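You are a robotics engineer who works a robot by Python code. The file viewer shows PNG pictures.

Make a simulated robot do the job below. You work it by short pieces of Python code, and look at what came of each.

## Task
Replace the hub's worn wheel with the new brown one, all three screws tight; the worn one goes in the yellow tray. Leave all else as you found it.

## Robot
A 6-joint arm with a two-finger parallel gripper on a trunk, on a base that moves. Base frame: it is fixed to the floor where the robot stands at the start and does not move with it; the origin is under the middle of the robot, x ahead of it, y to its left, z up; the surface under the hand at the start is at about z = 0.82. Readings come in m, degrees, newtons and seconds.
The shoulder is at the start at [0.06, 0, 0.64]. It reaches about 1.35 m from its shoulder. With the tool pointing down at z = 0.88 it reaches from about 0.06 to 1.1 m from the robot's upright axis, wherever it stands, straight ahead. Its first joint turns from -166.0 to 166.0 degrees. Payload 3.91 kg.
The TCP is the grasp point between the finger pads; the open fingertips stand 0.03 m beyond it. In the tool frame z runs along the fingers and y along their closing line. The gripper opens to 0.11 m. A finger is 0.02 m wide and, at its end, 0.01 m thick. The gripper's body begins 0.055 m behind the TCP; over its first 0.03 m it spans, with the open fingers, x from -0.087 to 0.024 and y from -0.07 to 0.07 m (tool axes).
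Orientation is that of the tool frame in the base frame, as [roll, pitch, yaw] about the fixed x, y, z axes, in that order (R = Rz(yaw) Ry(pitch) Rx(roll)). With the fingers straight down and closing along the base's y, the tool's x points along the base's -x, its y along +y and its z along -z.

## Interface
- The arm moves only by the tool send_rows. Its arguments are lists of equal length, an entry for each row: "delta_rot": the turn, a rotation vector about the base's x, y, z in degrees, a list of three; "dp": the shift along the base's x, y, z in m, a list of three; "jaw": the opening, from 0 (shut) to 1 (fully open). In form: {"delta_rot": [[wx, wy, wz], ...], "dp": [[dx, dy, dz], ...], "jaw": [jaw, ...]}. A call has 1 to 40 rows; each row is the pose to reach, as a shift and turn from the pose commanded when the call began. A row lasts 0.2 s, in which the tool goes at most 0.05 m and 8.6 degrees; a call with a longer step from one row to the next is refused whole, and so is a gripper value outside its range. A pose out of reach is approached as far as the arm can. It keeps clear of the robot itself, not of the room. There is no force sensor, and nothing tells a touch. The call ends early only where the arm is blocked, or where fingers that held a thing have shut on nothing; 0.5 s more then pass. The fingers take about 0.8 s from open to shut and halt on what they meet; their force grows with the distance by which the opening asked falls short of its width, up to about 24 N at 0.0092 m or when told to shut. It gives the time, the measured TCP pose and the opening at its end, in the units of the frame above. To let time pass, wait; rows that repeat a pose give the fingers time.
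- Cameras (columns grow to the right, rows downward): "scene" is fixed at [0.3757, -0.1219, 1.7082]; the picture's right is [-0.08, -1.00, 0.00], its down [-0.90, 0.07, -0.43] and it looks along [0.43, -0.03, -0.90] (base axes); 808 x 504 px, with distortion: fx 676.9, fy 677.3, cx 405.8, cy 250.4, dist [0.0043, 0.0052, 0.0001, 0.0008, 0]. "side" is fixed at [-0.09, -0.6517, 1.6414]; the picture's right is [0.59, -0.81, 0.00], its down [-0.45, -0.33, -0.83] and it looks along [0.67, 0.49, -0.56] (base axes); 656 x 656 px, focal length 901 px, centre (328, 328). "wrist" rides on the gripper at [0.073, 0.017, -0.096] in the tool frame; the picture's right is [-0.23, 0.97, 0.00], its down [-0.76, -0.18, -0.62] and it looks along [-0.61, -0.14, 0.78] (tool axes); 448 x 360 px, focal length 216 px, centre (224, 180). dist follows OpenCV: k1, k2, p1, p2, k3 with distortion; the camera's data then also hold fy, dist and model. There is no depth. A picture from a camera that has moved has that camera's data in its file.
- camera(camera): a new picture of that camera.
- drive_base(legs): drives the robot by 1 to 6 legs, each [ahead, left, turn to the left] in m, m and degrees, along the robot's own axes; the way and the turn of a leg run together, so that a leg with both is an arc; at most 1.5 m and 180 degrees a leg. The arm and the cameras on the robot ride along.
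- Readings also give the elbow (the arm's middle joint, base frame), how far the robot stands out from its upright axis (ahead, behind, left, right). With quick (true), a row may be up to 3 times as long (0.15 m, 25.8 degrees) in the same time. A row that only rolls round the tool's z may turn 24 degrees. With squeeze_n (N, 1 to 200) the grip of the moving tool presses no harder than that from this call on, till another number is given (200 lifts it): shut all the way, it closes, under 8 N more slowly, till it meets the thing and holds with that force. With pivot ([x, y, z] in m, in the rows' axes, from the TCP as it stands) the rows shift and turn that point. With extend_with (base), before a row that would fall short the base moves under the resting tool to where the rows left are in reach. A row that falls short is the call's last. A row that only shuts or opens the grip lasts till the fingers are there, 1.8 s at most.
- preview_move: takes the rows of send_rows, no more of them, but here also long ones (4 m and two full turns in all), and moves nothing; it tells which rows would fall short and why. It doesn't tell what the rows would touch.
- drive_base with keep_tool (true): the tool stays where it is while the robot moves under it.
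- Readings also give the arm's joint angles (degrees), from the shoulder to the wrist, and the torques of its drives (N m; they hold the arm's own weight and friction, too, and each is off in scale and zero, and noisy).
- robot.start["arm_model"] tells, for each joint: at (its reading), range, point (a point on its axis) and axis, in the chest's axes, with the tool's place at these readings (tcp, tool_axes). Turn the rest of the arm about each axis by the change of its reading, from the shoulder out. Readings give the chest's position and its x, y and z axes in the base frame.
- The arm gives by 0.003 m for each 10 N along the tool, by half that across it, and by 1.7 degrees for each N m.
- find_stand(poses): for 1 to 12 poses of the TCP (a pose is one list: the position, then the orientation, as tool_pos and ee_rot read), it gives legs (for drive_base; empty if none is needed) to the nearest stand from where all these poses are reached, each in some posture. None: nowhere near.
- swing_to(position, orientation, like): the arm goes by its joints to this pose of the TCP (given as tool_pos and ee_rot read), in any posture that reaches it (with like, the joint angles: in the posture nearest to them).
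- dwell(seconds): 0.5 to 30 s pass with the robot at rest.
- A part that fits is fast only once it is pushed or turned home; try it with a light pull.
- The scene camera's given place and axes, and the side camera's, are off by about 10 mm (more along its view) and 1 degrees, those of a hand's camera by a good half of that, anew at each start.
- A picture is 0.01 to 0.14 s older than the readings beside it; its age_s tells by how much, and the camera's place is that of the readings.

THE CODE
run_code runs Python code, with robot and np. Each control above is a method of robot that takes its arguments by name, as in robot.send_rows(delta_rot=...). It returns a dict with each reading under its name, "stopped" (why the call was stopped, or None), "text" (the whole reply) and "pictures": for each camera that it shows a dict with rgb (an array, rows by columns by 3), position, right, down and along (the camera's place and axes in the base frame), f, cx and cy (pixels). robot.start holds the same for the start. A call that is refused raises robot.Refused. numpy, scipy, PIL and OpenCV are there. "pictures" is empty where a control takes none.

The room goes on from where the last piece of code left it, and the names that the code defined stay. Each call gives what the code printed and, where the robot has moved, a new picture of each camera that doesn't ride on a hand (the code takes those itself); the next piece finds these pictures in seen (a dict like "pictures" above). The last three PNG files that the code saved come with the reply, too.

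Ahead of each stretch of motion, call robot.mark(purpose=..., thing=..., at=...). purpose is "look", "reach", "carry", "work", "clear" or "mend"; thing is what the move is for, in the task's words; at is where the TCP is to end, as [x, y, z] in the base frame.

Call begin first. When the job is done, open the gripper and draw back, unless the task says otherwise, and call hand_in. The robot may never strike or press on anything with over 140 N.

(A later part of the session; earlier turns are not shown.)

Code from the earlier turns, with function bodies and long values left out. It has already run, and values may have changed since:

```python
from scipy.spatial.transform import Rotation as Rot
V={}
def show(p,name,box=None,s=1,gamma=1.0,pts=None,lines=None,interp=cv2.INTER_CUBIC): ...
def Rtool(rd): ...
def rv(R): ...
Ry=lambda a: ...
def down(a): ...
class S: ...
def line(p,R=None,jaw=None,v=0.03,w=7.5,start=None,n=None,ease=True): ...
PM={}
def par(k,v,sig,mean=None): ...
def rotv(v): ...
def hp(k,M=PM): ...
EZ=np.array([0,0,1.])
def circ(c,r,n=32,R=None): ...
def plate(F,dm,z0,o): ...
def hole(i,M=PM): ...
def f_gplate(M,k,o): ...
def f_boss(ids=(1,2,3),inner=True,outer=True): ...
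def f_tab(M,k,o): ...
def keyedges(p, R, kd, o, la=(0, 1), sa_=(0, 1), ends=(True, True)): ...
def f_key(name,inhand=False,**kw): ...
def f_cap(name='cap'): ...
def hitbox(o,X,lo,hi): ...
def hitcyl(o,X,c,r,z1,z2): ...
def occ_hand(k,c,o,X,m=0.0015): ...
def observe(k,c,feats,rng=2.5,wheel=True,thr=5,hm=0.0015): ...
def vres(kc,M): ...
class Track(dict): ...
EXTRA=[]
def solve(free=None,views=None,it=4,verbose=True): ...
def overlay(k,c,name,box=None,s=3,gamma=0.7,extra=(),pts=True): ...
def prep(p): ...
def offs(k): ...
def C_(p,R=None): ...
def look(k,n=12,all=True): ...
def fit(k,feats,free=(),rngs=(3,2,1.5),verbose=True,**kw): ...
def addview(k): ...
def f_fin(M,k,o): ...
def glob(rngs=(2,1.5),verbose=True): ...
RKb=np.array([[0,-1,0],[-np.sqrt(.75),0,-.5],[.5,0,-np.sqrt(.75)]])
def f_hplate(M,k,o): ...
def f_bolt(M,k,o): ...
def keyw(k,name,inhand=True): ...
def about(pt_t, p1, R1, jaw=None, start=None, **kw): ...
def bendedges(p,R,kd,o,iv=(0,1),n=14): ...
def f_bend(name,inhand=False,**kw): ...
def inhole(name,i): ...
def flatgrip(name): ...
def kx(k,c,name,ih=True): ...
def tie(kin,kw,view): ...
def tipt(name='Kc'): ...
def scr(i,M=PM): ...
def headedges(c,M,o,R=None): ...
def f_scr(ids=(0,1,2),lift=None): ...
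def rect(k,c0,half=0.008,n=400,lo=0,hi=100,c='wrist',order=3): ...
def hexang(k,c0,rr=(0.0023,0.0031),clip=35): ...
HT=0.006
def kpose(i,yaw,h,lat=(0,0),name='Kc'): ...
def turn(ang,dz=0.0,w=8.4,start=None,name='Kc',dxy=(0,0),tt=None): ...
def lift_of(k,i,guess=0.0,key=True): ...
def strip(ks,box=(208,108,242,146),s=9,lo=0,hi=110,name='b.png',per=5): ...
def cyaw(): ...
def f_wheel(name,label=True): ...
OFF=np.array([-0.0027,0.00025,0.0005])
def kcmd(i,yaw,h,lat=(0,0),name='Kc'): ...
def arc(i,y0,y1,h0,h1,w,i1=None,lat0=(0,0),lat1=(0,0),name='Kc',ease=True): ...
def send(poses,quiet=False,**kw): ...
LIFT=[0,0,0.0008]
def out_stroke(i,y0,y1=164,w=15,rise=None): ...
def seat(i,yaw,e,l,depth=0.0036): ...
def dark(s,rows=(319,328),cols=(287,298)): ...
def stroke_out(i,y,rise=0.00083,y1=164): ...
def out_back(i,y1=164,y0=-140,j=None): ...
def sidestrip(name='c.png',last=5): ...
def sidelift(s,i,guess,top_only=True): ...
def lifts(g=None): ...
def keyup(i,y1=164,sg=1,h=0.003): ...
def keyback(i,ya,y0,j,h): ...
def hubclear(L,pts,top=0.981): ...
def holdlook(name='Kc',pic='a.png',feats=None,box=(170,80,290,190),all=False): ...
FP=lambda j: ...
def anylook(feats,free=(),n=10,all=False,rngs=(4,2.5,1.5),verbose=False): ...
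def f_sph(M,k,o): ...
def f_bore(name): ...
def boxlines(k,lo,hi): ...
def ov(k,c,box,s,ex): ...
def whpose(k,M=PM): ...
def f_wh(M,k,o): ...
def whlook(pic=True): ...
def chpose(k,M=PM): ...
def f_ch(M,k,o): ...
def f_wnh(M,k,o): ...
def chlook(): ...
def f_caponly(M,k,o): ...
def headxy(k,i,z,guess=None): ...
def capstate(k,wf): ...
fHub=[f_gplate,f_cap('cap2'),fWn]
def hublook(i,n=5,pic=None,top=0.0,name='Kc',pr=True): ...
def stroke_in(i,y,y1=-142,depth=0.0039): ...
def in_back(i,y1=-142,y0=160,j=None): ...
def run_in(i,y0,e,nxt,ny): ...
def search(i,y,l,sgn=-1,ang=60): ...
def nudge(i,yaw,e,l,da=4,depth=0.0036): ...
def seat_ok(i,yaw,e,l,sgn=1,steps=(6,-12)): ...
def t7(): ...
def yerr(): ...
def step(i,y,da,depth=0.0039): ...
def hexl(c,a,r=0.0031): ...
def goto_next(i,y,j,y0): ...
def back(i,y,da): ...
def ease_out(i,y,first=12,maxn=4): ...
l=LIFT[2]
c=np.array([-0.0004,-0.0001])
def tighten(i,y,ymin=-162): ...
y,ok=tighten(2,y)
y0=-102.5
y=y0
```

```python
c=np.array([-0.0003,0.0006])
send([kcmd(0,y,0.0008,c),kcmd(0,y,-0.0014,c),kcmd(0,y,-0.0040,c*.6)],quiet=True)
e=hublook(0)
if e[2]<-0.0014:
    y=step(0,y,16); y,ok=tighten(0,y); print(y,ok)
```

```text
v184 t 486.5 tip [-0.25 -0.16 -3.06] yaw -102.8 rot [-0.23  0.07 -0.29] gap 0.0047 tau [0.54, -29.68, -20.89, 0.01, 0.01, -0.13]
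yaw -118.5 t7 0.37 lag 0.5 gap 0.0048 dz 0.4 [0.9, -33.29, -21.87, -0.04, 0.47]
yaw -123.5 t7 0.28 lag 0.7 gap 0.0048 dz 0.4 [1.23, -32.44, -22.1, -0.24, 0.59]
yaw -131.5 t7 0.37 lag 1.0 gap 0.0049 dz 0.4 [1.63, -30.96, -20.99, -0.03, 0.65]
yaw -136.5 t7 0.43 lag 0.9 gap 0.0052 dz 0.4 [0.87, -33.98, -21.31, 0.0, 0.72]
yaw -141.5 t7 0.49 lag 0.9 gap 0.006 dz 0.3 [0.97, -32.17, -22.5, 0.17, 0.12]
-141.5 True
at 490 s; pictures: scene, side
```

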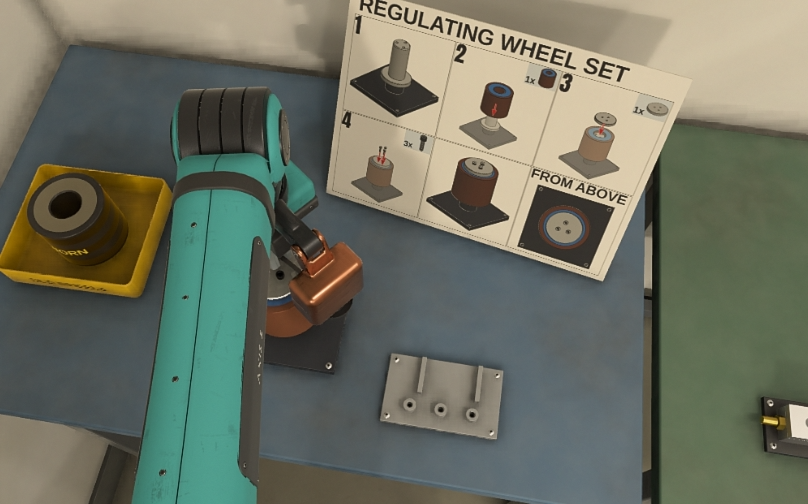

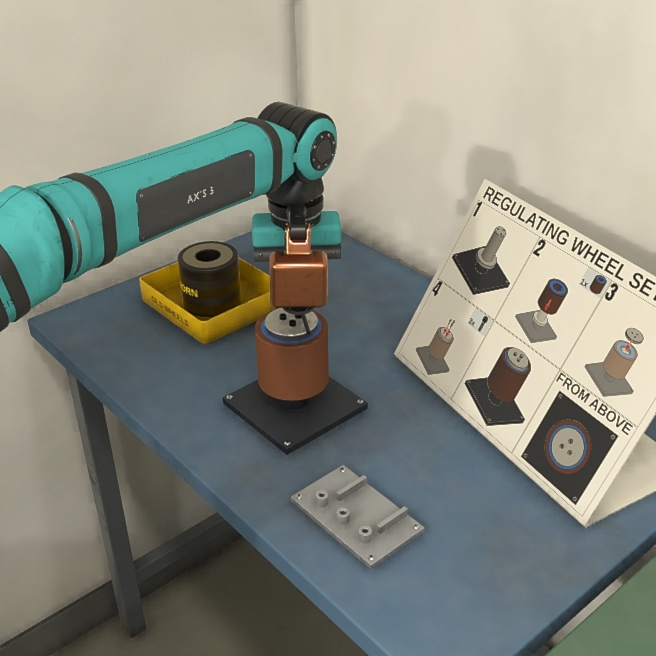

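```python
def yw(R): return np.degrees(np.arctan2(-R[1,0],-R[0,0]))
for n,(p,R,j,r) in enumerate(S.log):
    tp=p+OFF+R@tipt(); d=[np.linalg.norm((tp-scr(i))[:2]) for i in range(3)]; i0=int(np.argmin(d))
    if d[i0]<0.004 and (r['clock']<215 or r['clock']>425):
        print(n,r['clock'],'s',i0,'yaw',round(yw(R),1),'h',round((tp[2]-HT)*1000,1),'t7',round(r['joint torques'][6]+.05,2),'lag',round(rv(Rtool(r)@R.T)[2],1),'gap',r['finger_gap'])
```

```text
12 26.7 s 2 yaw -133.0 h 972.5 t7 0.01 lag -0.0 gap 0.0046
13 27.7 s 2 yaw -133.0 h 967.9 t7 0.09 lag 0.1 gap 0.0046
14 28.7 s 2 yaw -125.0 h 966.9 t7 0.09 lag -0.1 gap 0.0046
15 29.4 s 2 yaw -120.0 h 965.7 t7 0.07 lag -0.2 gap 0.0046
16 30.2 s 2 yaw -112.0 h 966.2 t7 0.07 lag 0.1 gap 0.0046
17 31.0 s 2 yaw -96.0 h 966.3 t7 0.07 lag -0.0 gap 0.0046
18 32.0 s 2 yaw -72.0 h 966.4 t7 0.04 lag 0.2 gap 0.0046
19 34.1 s 2 yaw -13.0 h 966.7 t7 0.05 lag -0.2 gap 0.0046
20 36.1 s 2 yaw 46.0 h 967.0 t7 0.05 lag -0.2 gap 0.0046
21 39.5 s 2 yaw 164.0 h 967.2 t7 0.03 lag 0.1 gap 0.0046
22 43.6 s 2 yaw -140.0 h 973.0 t7 -0.04 lag -0.1 gap 0.0046
23 44.6 s 2 yaw -140.0 h 967.2 t7 -0.03 lag 0.1 gap 0.0046
24 49.6 s 2 yaw 164.0 h 968.4 t7 0.12 lag 0.2 gap 0.0046
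25 53.7 s 2 yaw -140.0 h 973.7 t7 0.02 lag -0.2 gap 0.0046
26 54.6 s 2 yaw -140.0 h 968.1 t7 0.08 lag -0.1 gap 0.0046
27 59.5 s 2 yaw 164.0 h 969.2 t7 0.04 lag 0.2 gap 0.0046
28 63.7 s 2 yaw -140.0 h 974.5 t7 -0.28 lag -0.0 gap 0.0046
29 64.5 s 2 yaw -140.0 h 968.9 t7 -0.03 lag -0.0 gap 0.0046
30 65.4 s 2 yaw -136.0 h 968.9 t7 0.02 lag 0.2 gap 0.0046
31 70.1 s 2 yaw 164.0 h 970.0 t7 0.0 lag 0.0 gap 0.0046
32 74.2 s 2 yaw -140.0 h 975.3 t7 -0.02 lag 0.3 gap 0.0046
33 75.1 s 2 yaw -140.0 h 969.7 t7 -0.04 lag 0.3 gap 0.0046
34 80.1 s 2 yaw 164.0 h 970.8 t7 -0.05 lag 0.2 gap 0.0046
35 84.3 s 2 yaw -140.0 h 976.1 t7 -0.02 lag 0.3 gap 0.0046
36 85.2 s 2 yaw -140.0 h 970.5 t7 -0.1 lag -0.1 gap 0.0046
37 90.1 s 2 yaw 164.0 h 971.7 t7 0.0 lag -0.1 gap 0.0046
38 94.3 s 2 yaw -140.0 h 977.0 t7 0.04 lag 0.4 gap 0.0046
39 95.2 s 2 yaw -140.0 h 971.4 t7 -0.02 lag -0.2 gap 0.0046
40 100.0 s 2 yaw 164.0 h 972.5 t7 0.03 lag -0.3 gap 0.0046
41 104.2 s 1 yaw -132.0 h 972.0 t7 -0.06 lag 0.3 gap 0.0046
42 105.2 s 1 yaw -132.0 h 966.4 t7 -0.1 lag -0.0 gap 0.0046
43 105.9 s 1 yaw -128.0 h 966.4 t7 0.03 lag -0.3 gap 0.0046
44 106.6 s 1 yaw -124.0 h 966.4 t7 0.08 lag -0.2 gap 0.0046
45 107.2 s 1 yaw -120.0 h 966.4 t7 0.06 lag -0.2 gap 0.0046
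46 107.9 s 1 yaw -116.0 h 966.4 t7 0.19 lag -0.0 gap 0.0046
47 108.5 s 1 yaw -112.0 h 966.4 t7 0.0 lag -0.0 gap 0.0046
48 112.9 s 1 yaw 164.0 h 967.2 t7 0.01 lag 0.3 gap 0.0046
49 117.0 s 1 yaw -140.0 h 972.8 t7 -0.02 lag 0.0 gap 0.0046
50 118.1 s 1 yaw -140.0 h 967.2 t7 0.02 lag 0.3 gap 0.0046
51 123.0 s 1 yaw 164.0 h 968.0 t7 0.12 lag -0.0 gap 0.0046
52 127.1 s 1 yaw -140.0 h 973.6 t7 0.0 lag -0.1 gap 0.0046
53 127.9 s 1 yaw -140.0 h 968.0 t7 0.01 lag -0.0 gap 0.0046
54 132.8 s 1 yaw 164.0 h 968.9 t7 0.05 lag 0.2 gap 0.0046
55 136.8 s 1 yaw -140.0 h 974.5 t7 -0.03 lag 0.0 gap 0.0046
56 137.6 s 1 yaw -140.0 h 968.9 t7 0.02 lag 0.1 gap 0.0046
57 138.6 s 1 yaw -136.0 h 968.9 t7 0.0 lag 0.3 gap 0.0046
58 143.2 s 1 yaw 164.0 h 969.7 t7 -0.01 lag 0.4 gap 0.0046
59 147.3 s 1 yaw -140.0 h 975.3 t7 -0.02 lag -0.1 gap 0.0046
60 148.1 s 1 yaw -140.0 h 969.7 t7 0.02 lag 0.1 gap 0.0046
61 149.0 s 1 yaw -136.0 h 969.7 t7 -0.03 lag 0.0 gap 0.0046
62 153.8 s 1 yaw 164.0 h 970.5 t7 0.14 lag -0.3 gap 0.0046
63 154.7 s 1 yaw 161.0 h 980.1 t7 0.05 lag 0.1 gap 0.0046
64 158.1 s 1 yaw -138.0 h 976.6 t7 -0.01 lag -0.0 gap 0.0046
65 159.0 s 1 yaw -138.0 h 970.5 t7 0.03 lag 0.1 gap 0.0046
66 163.8 s 1 yaw 164.0 h 971.0 t7 0.12 lag 0.1 gap 0.0046
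67 164.7 s 1 yaw 161.0 h 979.6 t7 0.08 lag -0.3 gap 0.0046
68 168.5 s 0 yaw -132.0 h 972.0 t7 0.01 lag 0.3 gap 0.0046
69 169.4 s 0 yaw -132.0 h 966.4 t7 0.03 lag 0.3 gap 0.0046
70 174.2 s 0 yaw 164.0 h 967.2 t7 0.05 lag 0.1 gap 0.0046
71 178.1 s 0 yaw -138.0 h 972.8 t7 -0.02 lag 0.2 gap 0.0046
72 179.1 s 0 yaw -138.0 h 967.2 t7 -0.02 lag 0.2 gap 0.0046
73 184.0 s 0 yaw 164.0 h 968.0 t7 0.03 lag 0.3 gap 0.0046
74 187.9 s 0 yaw -138.0 h 973.6 t7 0.01 lag 0.3 gap 0.0046
75 188.8 s 0 yaw -138.0 h 968.0 t7 0.0 lag 0.3 gap 0.0046
76 189.6 s 0 yaw -134.0 h 968.0 t7 0.0 lag -0.0 gap 0.0046
77 194.3 s 0 yaw 164.0 h 968.9 t7 -0.03 lag 0.0 gap 0.0046
78 198.3 s 0 yaw -138.0 h 974.5 t7 0.01 lag -0.0 gap 0.0046
79 199.3 s 0 yaw -138.0 h 968.9 t7 0.01 lag 0.2 gap 0.0046
80 204.1 s 0 yaw 164.0 h 969.7 t7 0.1 lag 0.5 gap 0.0046
81 208.0 s 0 yaw -138.0 h 975.3 t7 0.02 lag 0.2 gap 0.0046
82 209.1 s 0 yaw -138.0 h 969.7 t7 -0.03 lag -0.2 gap 0.0046
83 214.0 s 0 yaw 164.0 h 970.5 t7 0.07 lag 0.3 gap 0.0046
175 427.6 s 0 yaw 161.0 h 972.8 t7 0.05 lag 0.2 gap 0.0045
176 428.6 s 0 yaw 164.0 h 967.2 t7 0.0 lag -0.2 gap 0.0045
177 433.2 s 0 yaw -10.0 h 966.4 t7 0.0 lag -0.1 gap 0.0045
178 434.2 s 0 yaw -22.0 h 966.4 t7 -0.06 lag -0.1 gap 0.0045
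179 435.1 s 0 yaw -34.0 h 966.4 t7 0.0 lag 0.1 gap 0.0045
180 435.9 s 0 yaw -46.0 h 966.3 t7 -0.06 lag -0.1 gap 0.0045
181 436.7 s 0 yaw -58.0 h 966.3 t7 -0.03 lag 0.2 gap 0.0045
182 437.6 s 0 yaw -70.0 h 966.3 t7 0.07 lag -0.1 gap 0.0045
183 438.5 s 0 yaw -82.0 h 966.2 t7 -0.04 lag 0.0 gap 0.0045
184 439.3 s 0 yaw -94.0 h 966.2 t7 0.16 lag 0.5 gap 0.0045
185 440.2 s 0 yaw -106.0 h 966.2 t7 0.3 lag 0.6 gap 0.0046
186 440.9 s 0 yaw -110.0 h 966.2 t7 0.34 lag 0.7 gap 0.0046
187 441.6 s 0 yaw -114.0 h 966.2 t7 0.29 lag 0.4 gap 0.0047
188 442.6 s 0 yaw -109.0 h 969.8 t7 0.05 lag -0.2 gap 0.0047
189 445.9 s 1 yaw 162.0 h 972.9 t7 -0.02 lag -0.1 gap 0.0047
190 446.6 s 1 yaw 162.0 h 967.3 t7 0.06 lag -0.2 gap 0.0047
191 447.8 s 1 yaw 166.0 h 967.3 t7 -0.01 lag 0.1 gap 0.0047
192 453.7 s 1 yaw -58.0 h 966.4 t7 -0.05 lag 0.3 gap 0.0047
193 454.6 s 1 yaw -74.0 h 966.3 t7 0.1 lag 0.1 gap 0.0047
194 455.4 s 1 yaw -90.0 h 966.3 t7 0.03 lag -0.0 gap 0.0047
195 456.2 s 1 yaw -106.0 h 966.2 t7 0.18 lag 0.8 gap 0.0047
196 457.0 s 1 yaw -122.0 h 966.2 t7 0.29 lag 0.8 gap 0.0047
197 457.6 s 1 yaw -128.0 h 966.2 t7 0.38 lag 0.7 gap 0.0048
198 458.2 s 1 yaw -134.0 h 966.2 t7 0.42 lag 0.9 gap 0.0053
199 458.9 s 1 yaw -128.0 h 966.2 t7 0.04 lag -0.1 gap 0.0045
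200 459.7 s 1 yaw -122.0 h 966.2 t7 0.0 lag -0.0 gap 0.0045
201 460.4 s 1 yaw -118.0 h 966.2 t7 -0.02 lag -0.1 gap 0.0045
202 461.0 s 1 yaw -114.0 h 966.2 t7 0.02 lag -0.1 gap 0.0045
203 461.7 s 1 yaw -108.0 h 966.2 t7 -0.31 lag -0.6 gap 0.0046
204 463.0 s 1 yaw -134.0 h 966.2 t7 0.42 lag 1.0 gap 0.0053
205 463.5 s 1 yaw -138.0 h 966.2 t7 0.49 lag 1.3 gap 0.0063
206 464.5 s 1 yaw -124.0 h 969.8 t7 0.0 lag -0.0 gap 0.0047
207 468.0 s 2 yaw 165.0 h 972.8 t7 0.03 lag -0.1 gap 0.0047
208 468.9 s 2 yaw 165.0 h 967.2 t7 0.04 lag -0.2 gap 0.0047
209 470.0 s 2 yaw 160.0 h 967.2 t7 0.02 lag 0.0 gap 0.0047
210 471.0 s 2 yaw 167.0 h 967.2 t7 0.03 lag 0.2 gap 0.0047
211 472.3 s 2 yaw 165.0 h 966.8 t7 -0.06 lag 0.0 gap 0.0047
212 478.1 s 2 yaw -58.0 h 966.3 t7 -0.03 lag 0.2 gap 0.0047
213 479.4 s 2 yaw -83.0 h 966.2 t7 0.11 lag 0.1 gap 0.0047
214 480.2 s 2 yaw -99.0 h 966.2 t7 0.1 lag 0.6 gap 0.0047
215 481.0 s 2 yaw -115.0 h 966.2 t7 0.29 lag 0.5 gap 0.0048
216 481.7 s 2 yaw -123.0 h 966.2 t7 0.3 lag 0.8 gap 0.0048
217 482.4 s 2 yaw -131.0 h 966.2 t7 0.49 lag 1.0 gap 0.0049
218 483.0 s 2 yaw -136.0 h 966.2 t7 0.48 lag 1.0 gap 0.0054
219 484.1 s 2 yaw -124.0 h 969.8 t7 0.0 lag 0.2 gap 0.0047
220 485.6 s 0 yaw -102.5 h 971.6 t7 0.06 lag -0.1 gap 0.0047
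221 486.5 s 0 yaw -102.5 h 966.1 t7 -0.08 lag -0.3 gap 0.0047
222 487.5 s 0 yaw -118.5 h 966.2 t7 0.37 lag 0.5 gap 0.0048
223 488.1 s 0 yaw -123.5 h 966.2 t7 0.28 lag 0.7 gap 0.0048
224 488.8 s 0 yaw -131.5 h 966.2 t7 0.37 lag 1.0 gap 0.0049
225 489.5 s 0 yaw -136.5 h 966.2 t7 0.43 lag 0.9 gap 0.0052
226 490.1 s 0 yaw -141.5 h 966.2 t7 0.49 lag 0.9 gap 0.006
at 490 s; pictures: none, as the robot has not moved
```

```python
print(PM['Kc'],rotv(PM['Kc'][3:]),PM['kd'],tipt(),PM['Kb'],RKb,PM['K2'],PM['K0'])
print([hole(i) for i in range(3)],[scr(i) for i in range(3)],HT)
def ray(c,u,v):
    d=np.array(c['along'])+np.array(c['right'])*(u-c['cx'])/c['f']+np.array(c['down'])*(v-c['cy'])/c['f']; return np.array(c['position']),d
def onz(c,u,v,z):
    o,d=ray(c,u,v); return o+d*(z-o[2])/d[2]
def tri2(a,b):
    o1,d1=ray(seen['scene'],*a); o2,d2=ray(seen['side'],*b); t=np.linalg.lstsq(np.c_[d1,-d2],o2-o1,rcond=None)[0]; return (o1+d1*t[0]+o2+d2*t[1])/2
print('board bottom',onz(seen['scene'],327,193,.82),onz(seen['scene'],603,280,.82),onz(seen['side'],395,354,.82),onz(seen['side'],586,525,.82))
```

```text
[ 0.0083  0.      0.0149  1.2086 -1.2101  1.2112] [[-0.0019 -1.      0.0007]
 [ 0.0002 -0.0007 -1.    ]
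 [ 1.     -0.0019  0.0002]] [0.0921 0.033  0.0048 0.0082] [0.0082 0.     0.0478] [ 0.0233  0.0004  0.0249  1.9282 -1.9173  0.515 ] [[ 0.    -1.     0.   ]
 [-0.866  0.    -0.5  ]
 [ 0.5    0.    -0.866]] [ 0.5531 -0.1923  0.8606  1.3372  1.1689 -1.4468] [ 0.5671 -0.2413  0.8425  0.0046 -0.0054 -0.2241]
[array([ 0.5688, -0.1138,  0.8423]), array([ 0.5597, -0.1528,  0.8423]), array([ 0.5506, -0.1917,  0.8423])] [array([ 0.7118, -0.0028,  0.9701]), array([0.6966, 0.0113, 0.9701]), array([ 0.692 , -0.0089,  0.9701])] 0.006
board bottom [ 0.9064 -0.0437  0.82  ] [ 0.7321 -0.4319  0.82  ] [ 0.8904 -0.0598  0.82  ] [ 0.7269 -0.444   0.82  ]
at 490 s; pictures: none, as the robot has not moved
```

```python
y=ease_out(0,y,first=14)
y0=-61
robot.mark(purpose='work',thing='screw (left)',at=list(map(float,kcmd(1,y0,-0.0042)[0])))
send([kcmd(0,y,0.0035)]+arc(0,y,y0,0.004,0.0035,23,1)+[kcmd(1,y0,0.0015)],quiet=True,quick=True); y=y0
e=hublook(1,n=20)
c=-e[:2]*0.6+np.array([-0.0001,0])
if np.linalg.norm(e[:2])<0.00025: c=np.zeros(2)
send([kcmd(1,y,0.0008,c),kcmd(1,y,-0.0014,c),kcmd(1,y,-0.0046,c*.6)],quiet=True)
e=hublook(1,n=12)
overlay(S.k,'wrist','w1.png',(180,90,270,170),11,gamma=.5,pts=False,extra=kx(S.k,'wrist','Kc')[3:6])
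```

```text
v185 t 491.0 tip [-0.12 -0.09  0.64] yaw -127.7 rot [-0.17  0.1  -0.16] gap 0.0043 tau [0.28, -30.08, -21.57, -0.14, -0.07, -0.02]
v186 t 492.6 tip [-0.76  0.73  3.14] yaw -61.1 rot [ 0.16 -0.09 -0.06] gap 0.0043 tau [0.16, -28.47, -21.89, -0.13, -0.17, -0.03]
v187 t 493.6 tip [-0.21 -0.15 -3.02] yaw -61.2 rot [ 0.17 -0.03 -0.23] gap 0.0043 tau [1.47, -27.92, -21.04, -0.43, -0.42, 0.0]
at 494 s; pictures: scene, side, w1.png
```

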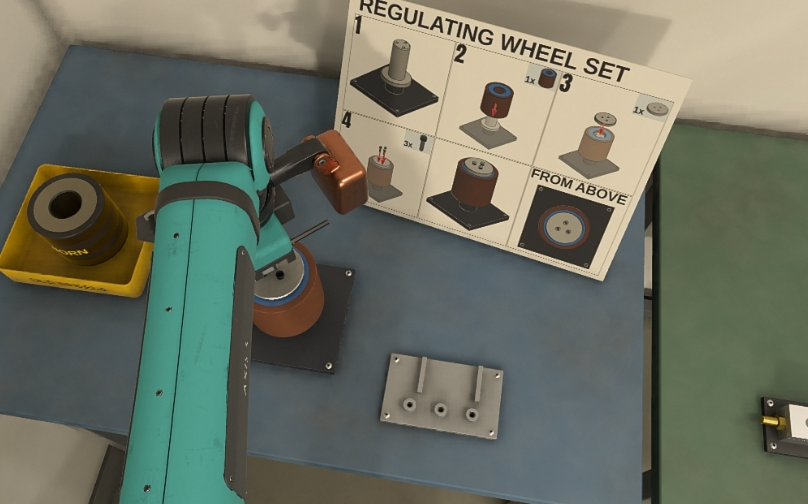

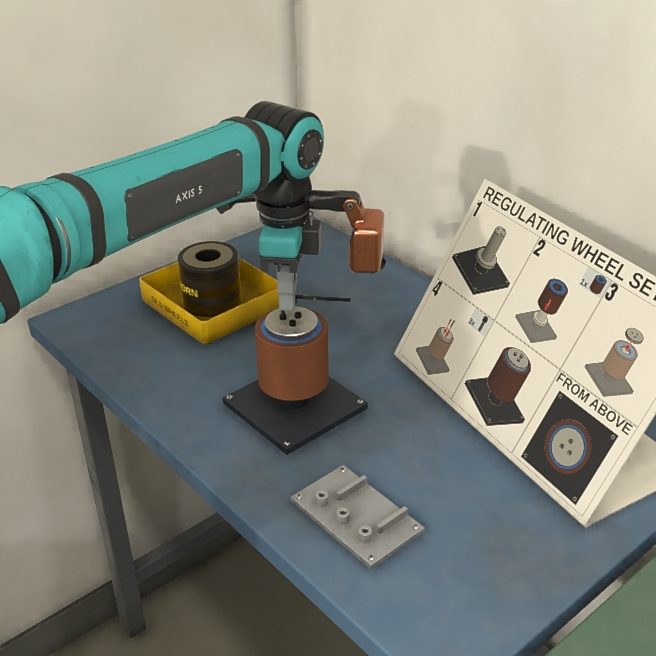

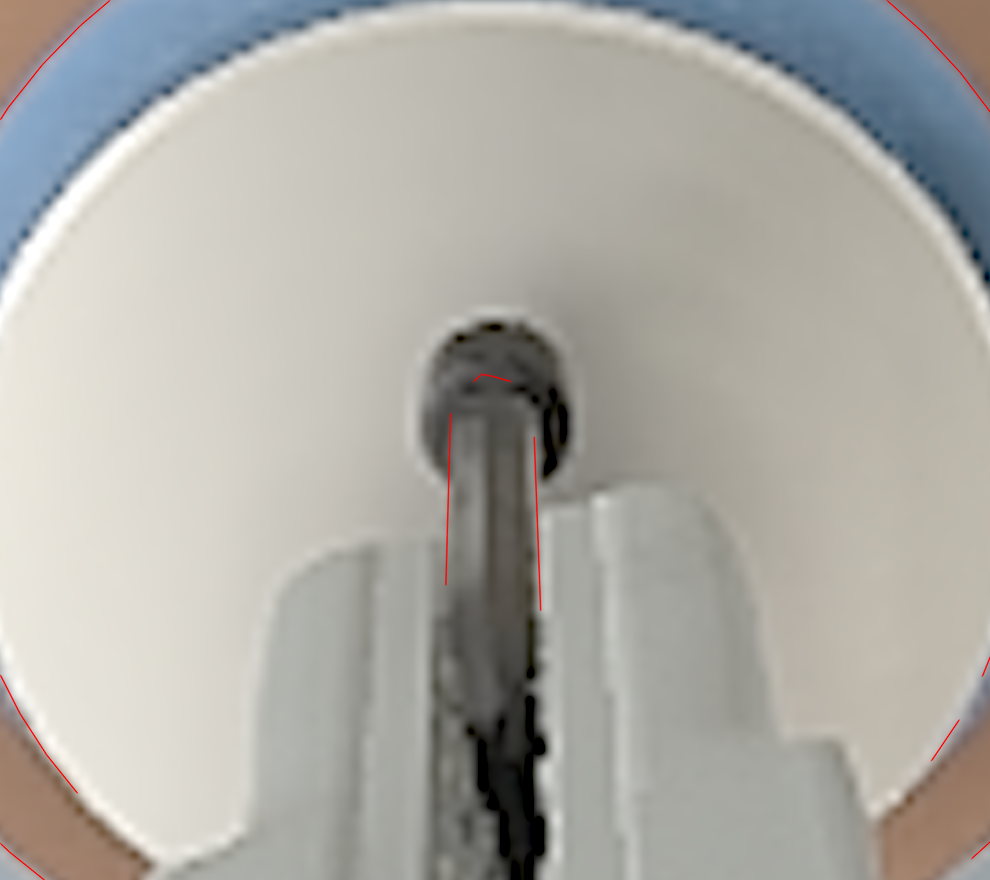

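```python
send([kcmd(1,y,-0.0058,c*.6),kcmd(1,y,-0.0068,c*.6)],quiet=True)
e=hublook(1,n=12)
overlay(S.k,'wrist','w1.png',(180,90,270,170),11,gamma=.5,pts=False,extra=kx(S.k,'wrist','Kc')[3:6])
```

```text
v188 t 494.3 tip [-0.14 -0.17 -3.48] yaw -61.2 rot [ 0.14 -0.1  -0.22] gap 0.0043 tau [0.87, -23.59, -18.09, -0.03, -0.47, -0.06]
at 494 s; pictures: scene, side, w1.png
```

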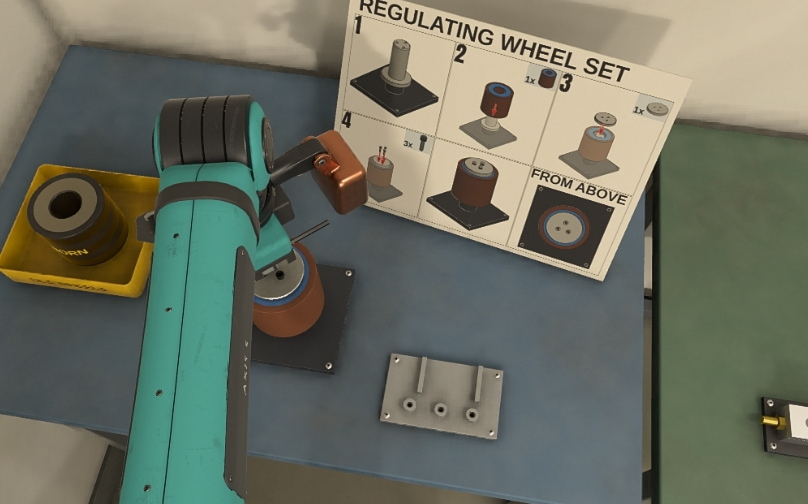

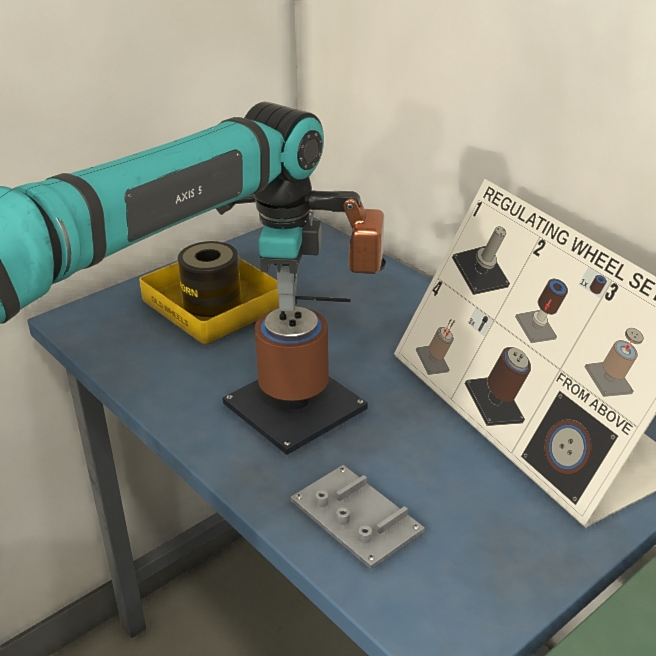

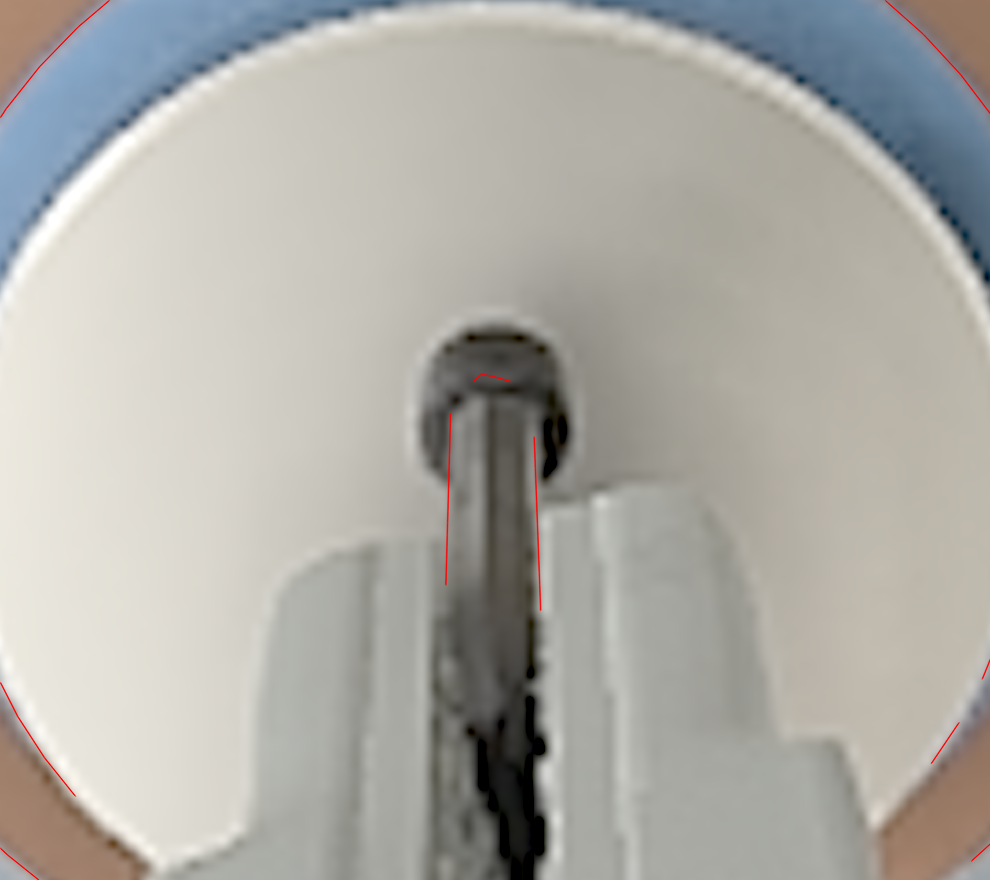

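```python
tipc=kcmd(1,y,-0.0050,c*.6)[0]+down(y)@tipt()   # commanded tip place
Rt=down(y)@Ry(6.0); p_t=tipc-Rt@tipt()
robot.mark(purpose='reach',thing='hex key (long arm, as a lever)',at=list(map(float,p_t-Rt[:,0]*0.052)))
print((Rt@[-1,0,0]))
Rm=down(y)@Ry(3.0)
send([(tipc-Rm@tipt()-EZ*0.0006,Rm,0.0),(p_t,Rt,0.0),(p_t,Rt,0.0),(p_t,Rt,0.115)],quiet=True)
print(S.rd['finger_gap'],S.rd['joint torques'])
S.n+=1; k='v%d'%S.n; look(k,10,all=True); V[k]['cap']=S.capon; S.k=k
show(V[k]['side'],'s.png',(240,250,380,370),7,gamma=.7)
show(V[k]['wrist'],'w1.png',(180,90,270,170),11,gamma=.5)
```

```text
[ 0.4822 -0.8698 -0.1045]
0.0126 [0.9, -32.09, -0.44, -21.16, 0.03, -0.05, -0.09]
at 496 s; pictures: scene, side, s.png, w1.png
```

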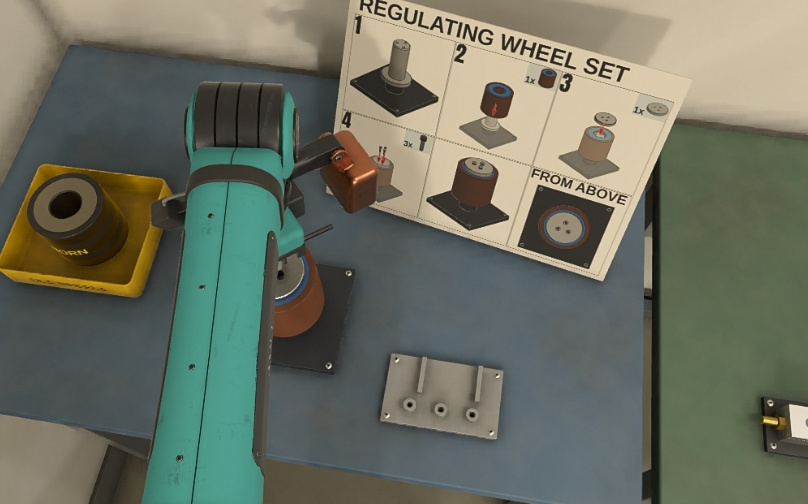

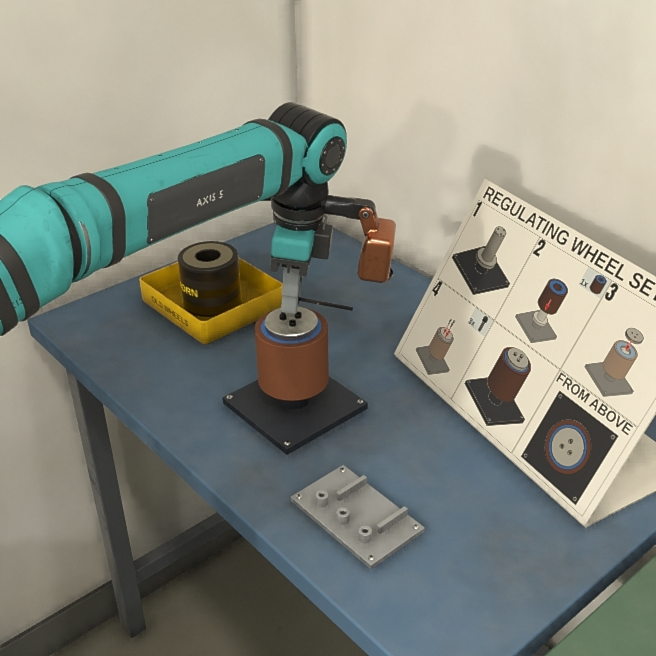

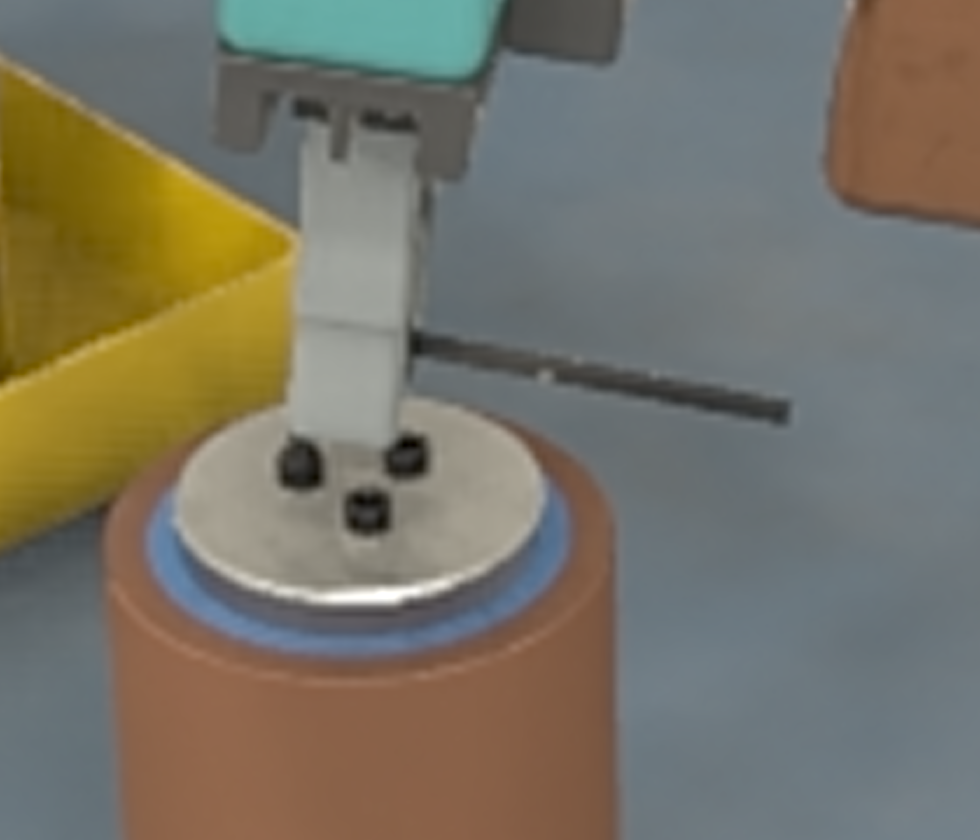

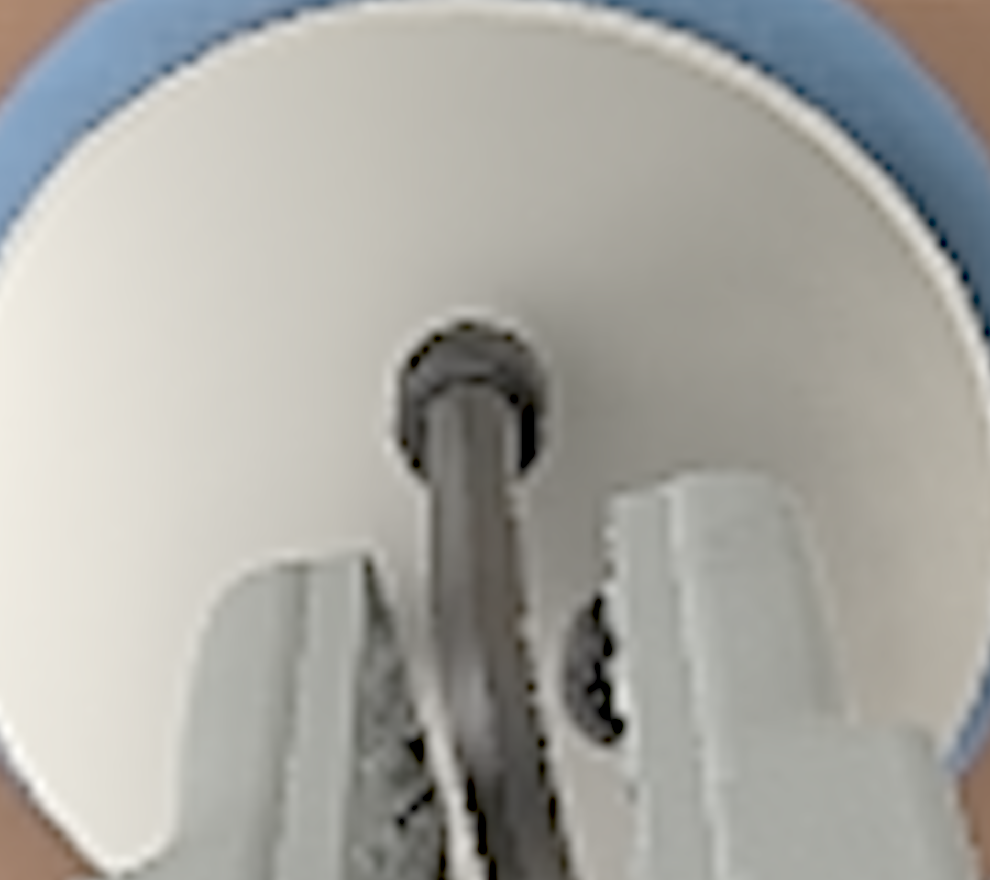

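```python
def f_heads(ids):
    def f(M,k_,o): return sum([headedges(scr(j,M),M,o)[:2] for j in ids],[])
    return f
k=S.k
fit(k,fHub,rngs=(4,2.5,1.5),verbose=False); offs(k)
p,R,tp=keyw(k,'Kc'); print('tip by hand',np.round((tp-scr(1)-EZ*HT)*1000,2))
p=p-(tp-scr(1)-EZ*(HT-0.003))
par('K3',np.r_[p,Rot.from_matrix(R).as_rotvec()],[.003]*3+[.1]*3)
def insock(name,i):
    def e(M):
        p,R=M[name][:3],rotv(M[name][3:]); q=p+R[:,0]*(M['kd'][1]-0.0015); return (q-scr(i,M)-EZ*(HT-0.0016))/np.array([.0001,.0001,.0003])
    return e
EXTRA.append(insock('K3',1))
fit(k,{'wrist':fHub+[f_key('K3',la=(0,.3),sa_=(0,.8),ends=(False,False)),f_bend('K3')],'side':[f_key('K3',la=(.2,1),sa_=None)],'scene':[f_key('K3',la=(.65,1),sa_=None)]},['K3'],rngs=(3,2,1.5))
EXTRA.clear()
def keyrep(R): u=R[:,1]; print('yaw',round(np.degrees(np.arctan2(u[1],u[0])),2),'droop',round(np.degrees(-np.arcsin(u[2])),2),'roll',round(np.degrees(np.arcsin(R[2,2])),2))
p,R,tp=keyw(k,'K3',False); keyrep(R); a,B=hp(k); print(np.round(B.T@(p-a)*1000,2),np.round(B.T@R,3))
overlay(k,'wrist','w1.png',(160,90,290,220),8,gamma=.5,pts=False,extra=kx(k,'wrist','K3',False))
overlay(k,'side','s.png',(240,250,380,370),7,pts=False,extra=kx(k,'side','K3',False))
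overlay(k,'scene','c.png',(250,200,360,310),8,pts=False,extra=kx(k,'scene','K3',False))
```

```text
offset mm [-1.52 -0.25  1.5 ] [ 0.04  0.09 -0.06]
tip by hand [ 1.34 -0.12 -3.98]
n 367 med px 0.09669451935841845
dv189 [ 0.47 -0.59  0.53  0.87  0.96 -0.01] +- [0.08 0.1  0.16 1.34 0.97 1.4 ]
K3 [  699.16     7.74  1005.48  1939.83   630.43 -2051.76] +- [0.11 0.15 0.19 3.98 6.57 4.66]
yaw -62.18 droop 8.01 roll 1.21
[ 8.2  -0.6  14.24] [[ 0.034 -0.999  0.018]
 [-0.018 -0.019 -1.   ]
 [ 0.999  0.034 -0.018]]
at 496 s; pictures: w1.png, s.png, c.png
```

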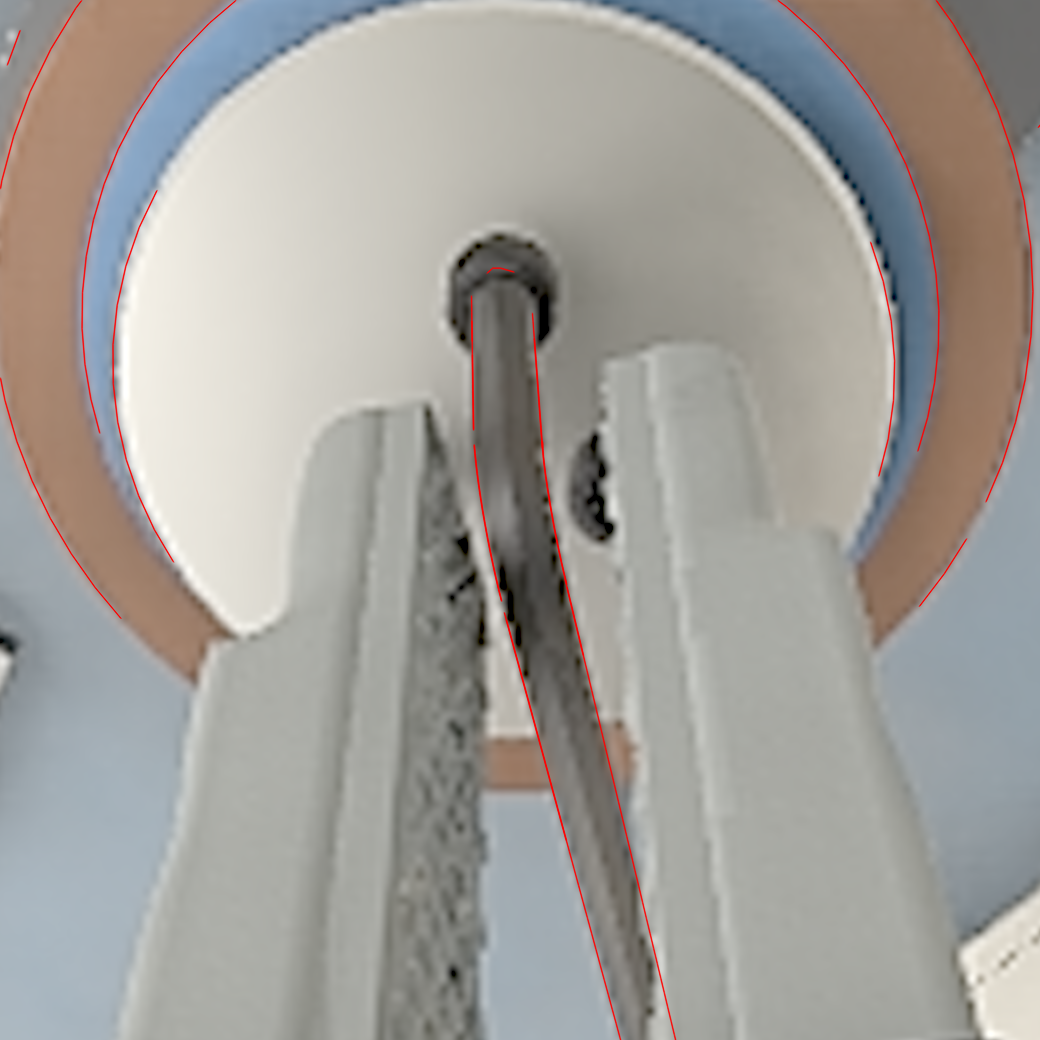

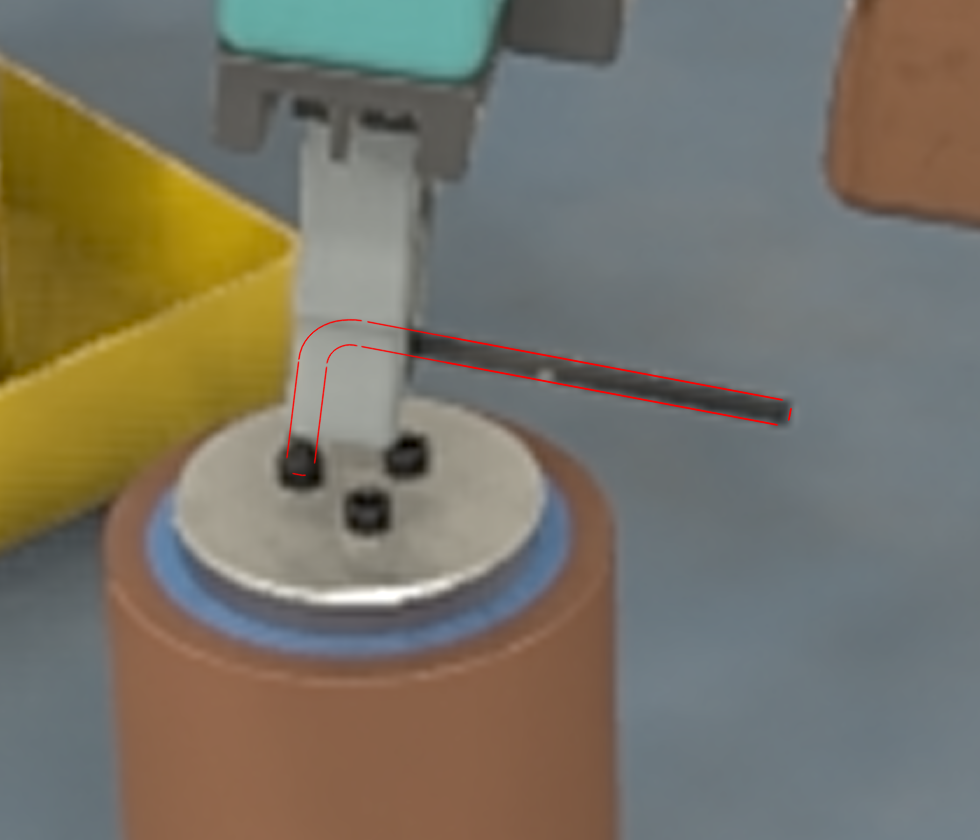

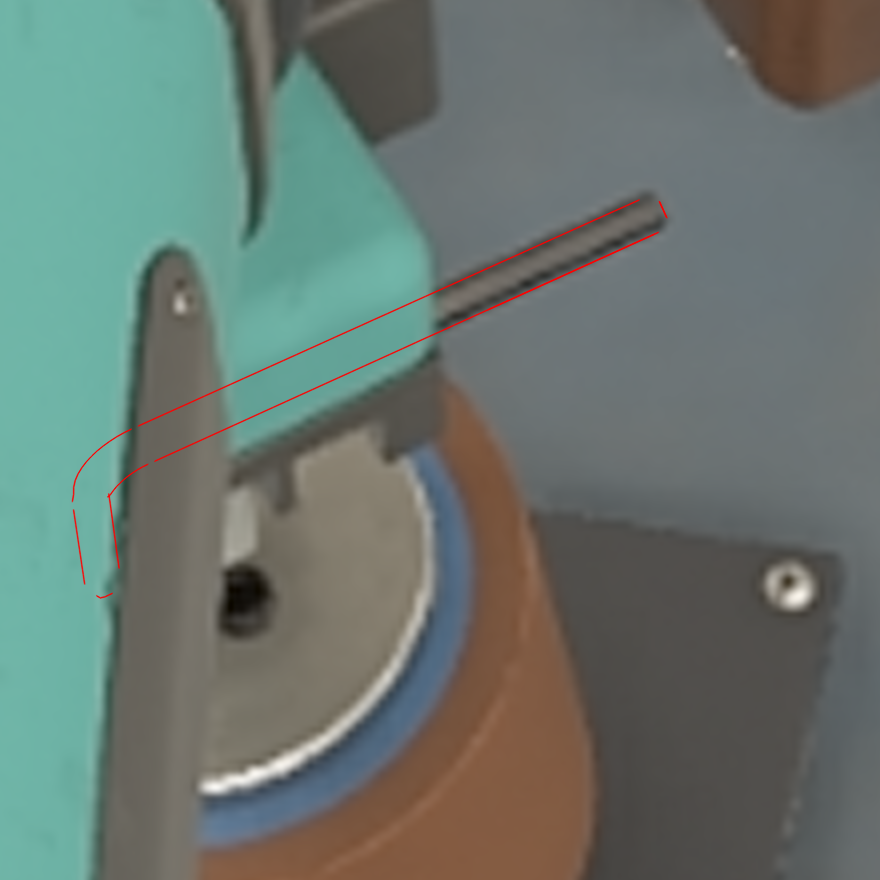

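```python
RKc=np.array([[0,-1,0],[0,0,-1],[1,0,0.]]); oKd=np.array([0.060,0,0.018])
pk3,Rk3,_=keyw(S.k,'K3',False); Rg=Rk3@RKc.T; pg=pk3-Rg@oKd-np.array([-0.002,-0.0001,0.0013])
robot.mark(purpose='reach',thing='hex key (long arm, as a lever)',at=list(map(float,pg)))
send(line(pg,Rg,v=0.013),quiet=True)
S.n+=1; k='v%d'%S.n; look(k,12,all=True); V[k]['cap']=S.capon; S.k=k
fit(k,fHub+[f_heads([0,2])],rngs=(4,2.5,1.5),verbose=True); offs(k)
par('K4',PM['K3'],[.003]*3+[.1]*3); EXTRA.append(insock('K4',1))
fit(k,{'wrist':fHub+[f_heads([0,2]),f_key('K4',la=(0.1,.55),sa_=None,ends=(False,False))],'side':[f_key('K4',la=(0,1),sa_=(0,.6),ends=(True,False)),f_bend('K4')]},['K4'],rngs=(2,1.5)); EXTRA.clear()
p,R,tp=keyw(k,'K4',False); keyrep(R); a,B=hp(k); print(np.round(B.T@(p-a)*1000,2),np.round(B.T@(p+R[:,1]*.06-a)*1000,2),np.round(B.T@R,3))
overlay(k,'wrist','w1.png',(120,0,310,200),5,gamma=.5,pts=False,extra=kx(k,'wrist','K4',False))
overlay(k,'side','s.png',(240,250,380,370),7,pts=False,extra=kx(k,'side','K4',False))
```

```text
n 194 med px 0.2013149298898342
dv190 [ 0.18  0.12  0.4  -0.49  0.3   0.58] +- [0.1  0.09 0.13 1.38 1.28 1.46]
offset mm [-2.85 -0.86  1.8 ] [-0.03 -0.23 -0.01]
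n 394 med px 0.1404593034257367
dv190 [ 0.18  0.12  0.37 -0.38  0.18  0.75] +- [0.1  0.09 0.13 1.38 1.27 1.45]
K4 [  699.2      7.57  1005.38  1942.     638.97 -2046.89] +- [0.11 0.13 0.15 4.78 5.81 5.45]
yaw -61.91 droop 8.2 roll 0.95
[60.08  1.05 18.42] [ 0.08  1.31 18.74] [[ 0.005 -1.    -0.004]
 [ 0.001  0.004 -1.   ]
 [ 1.     0.005  0.001]]
at 498 s; pictures: scene, side, w1.png, s.png
```

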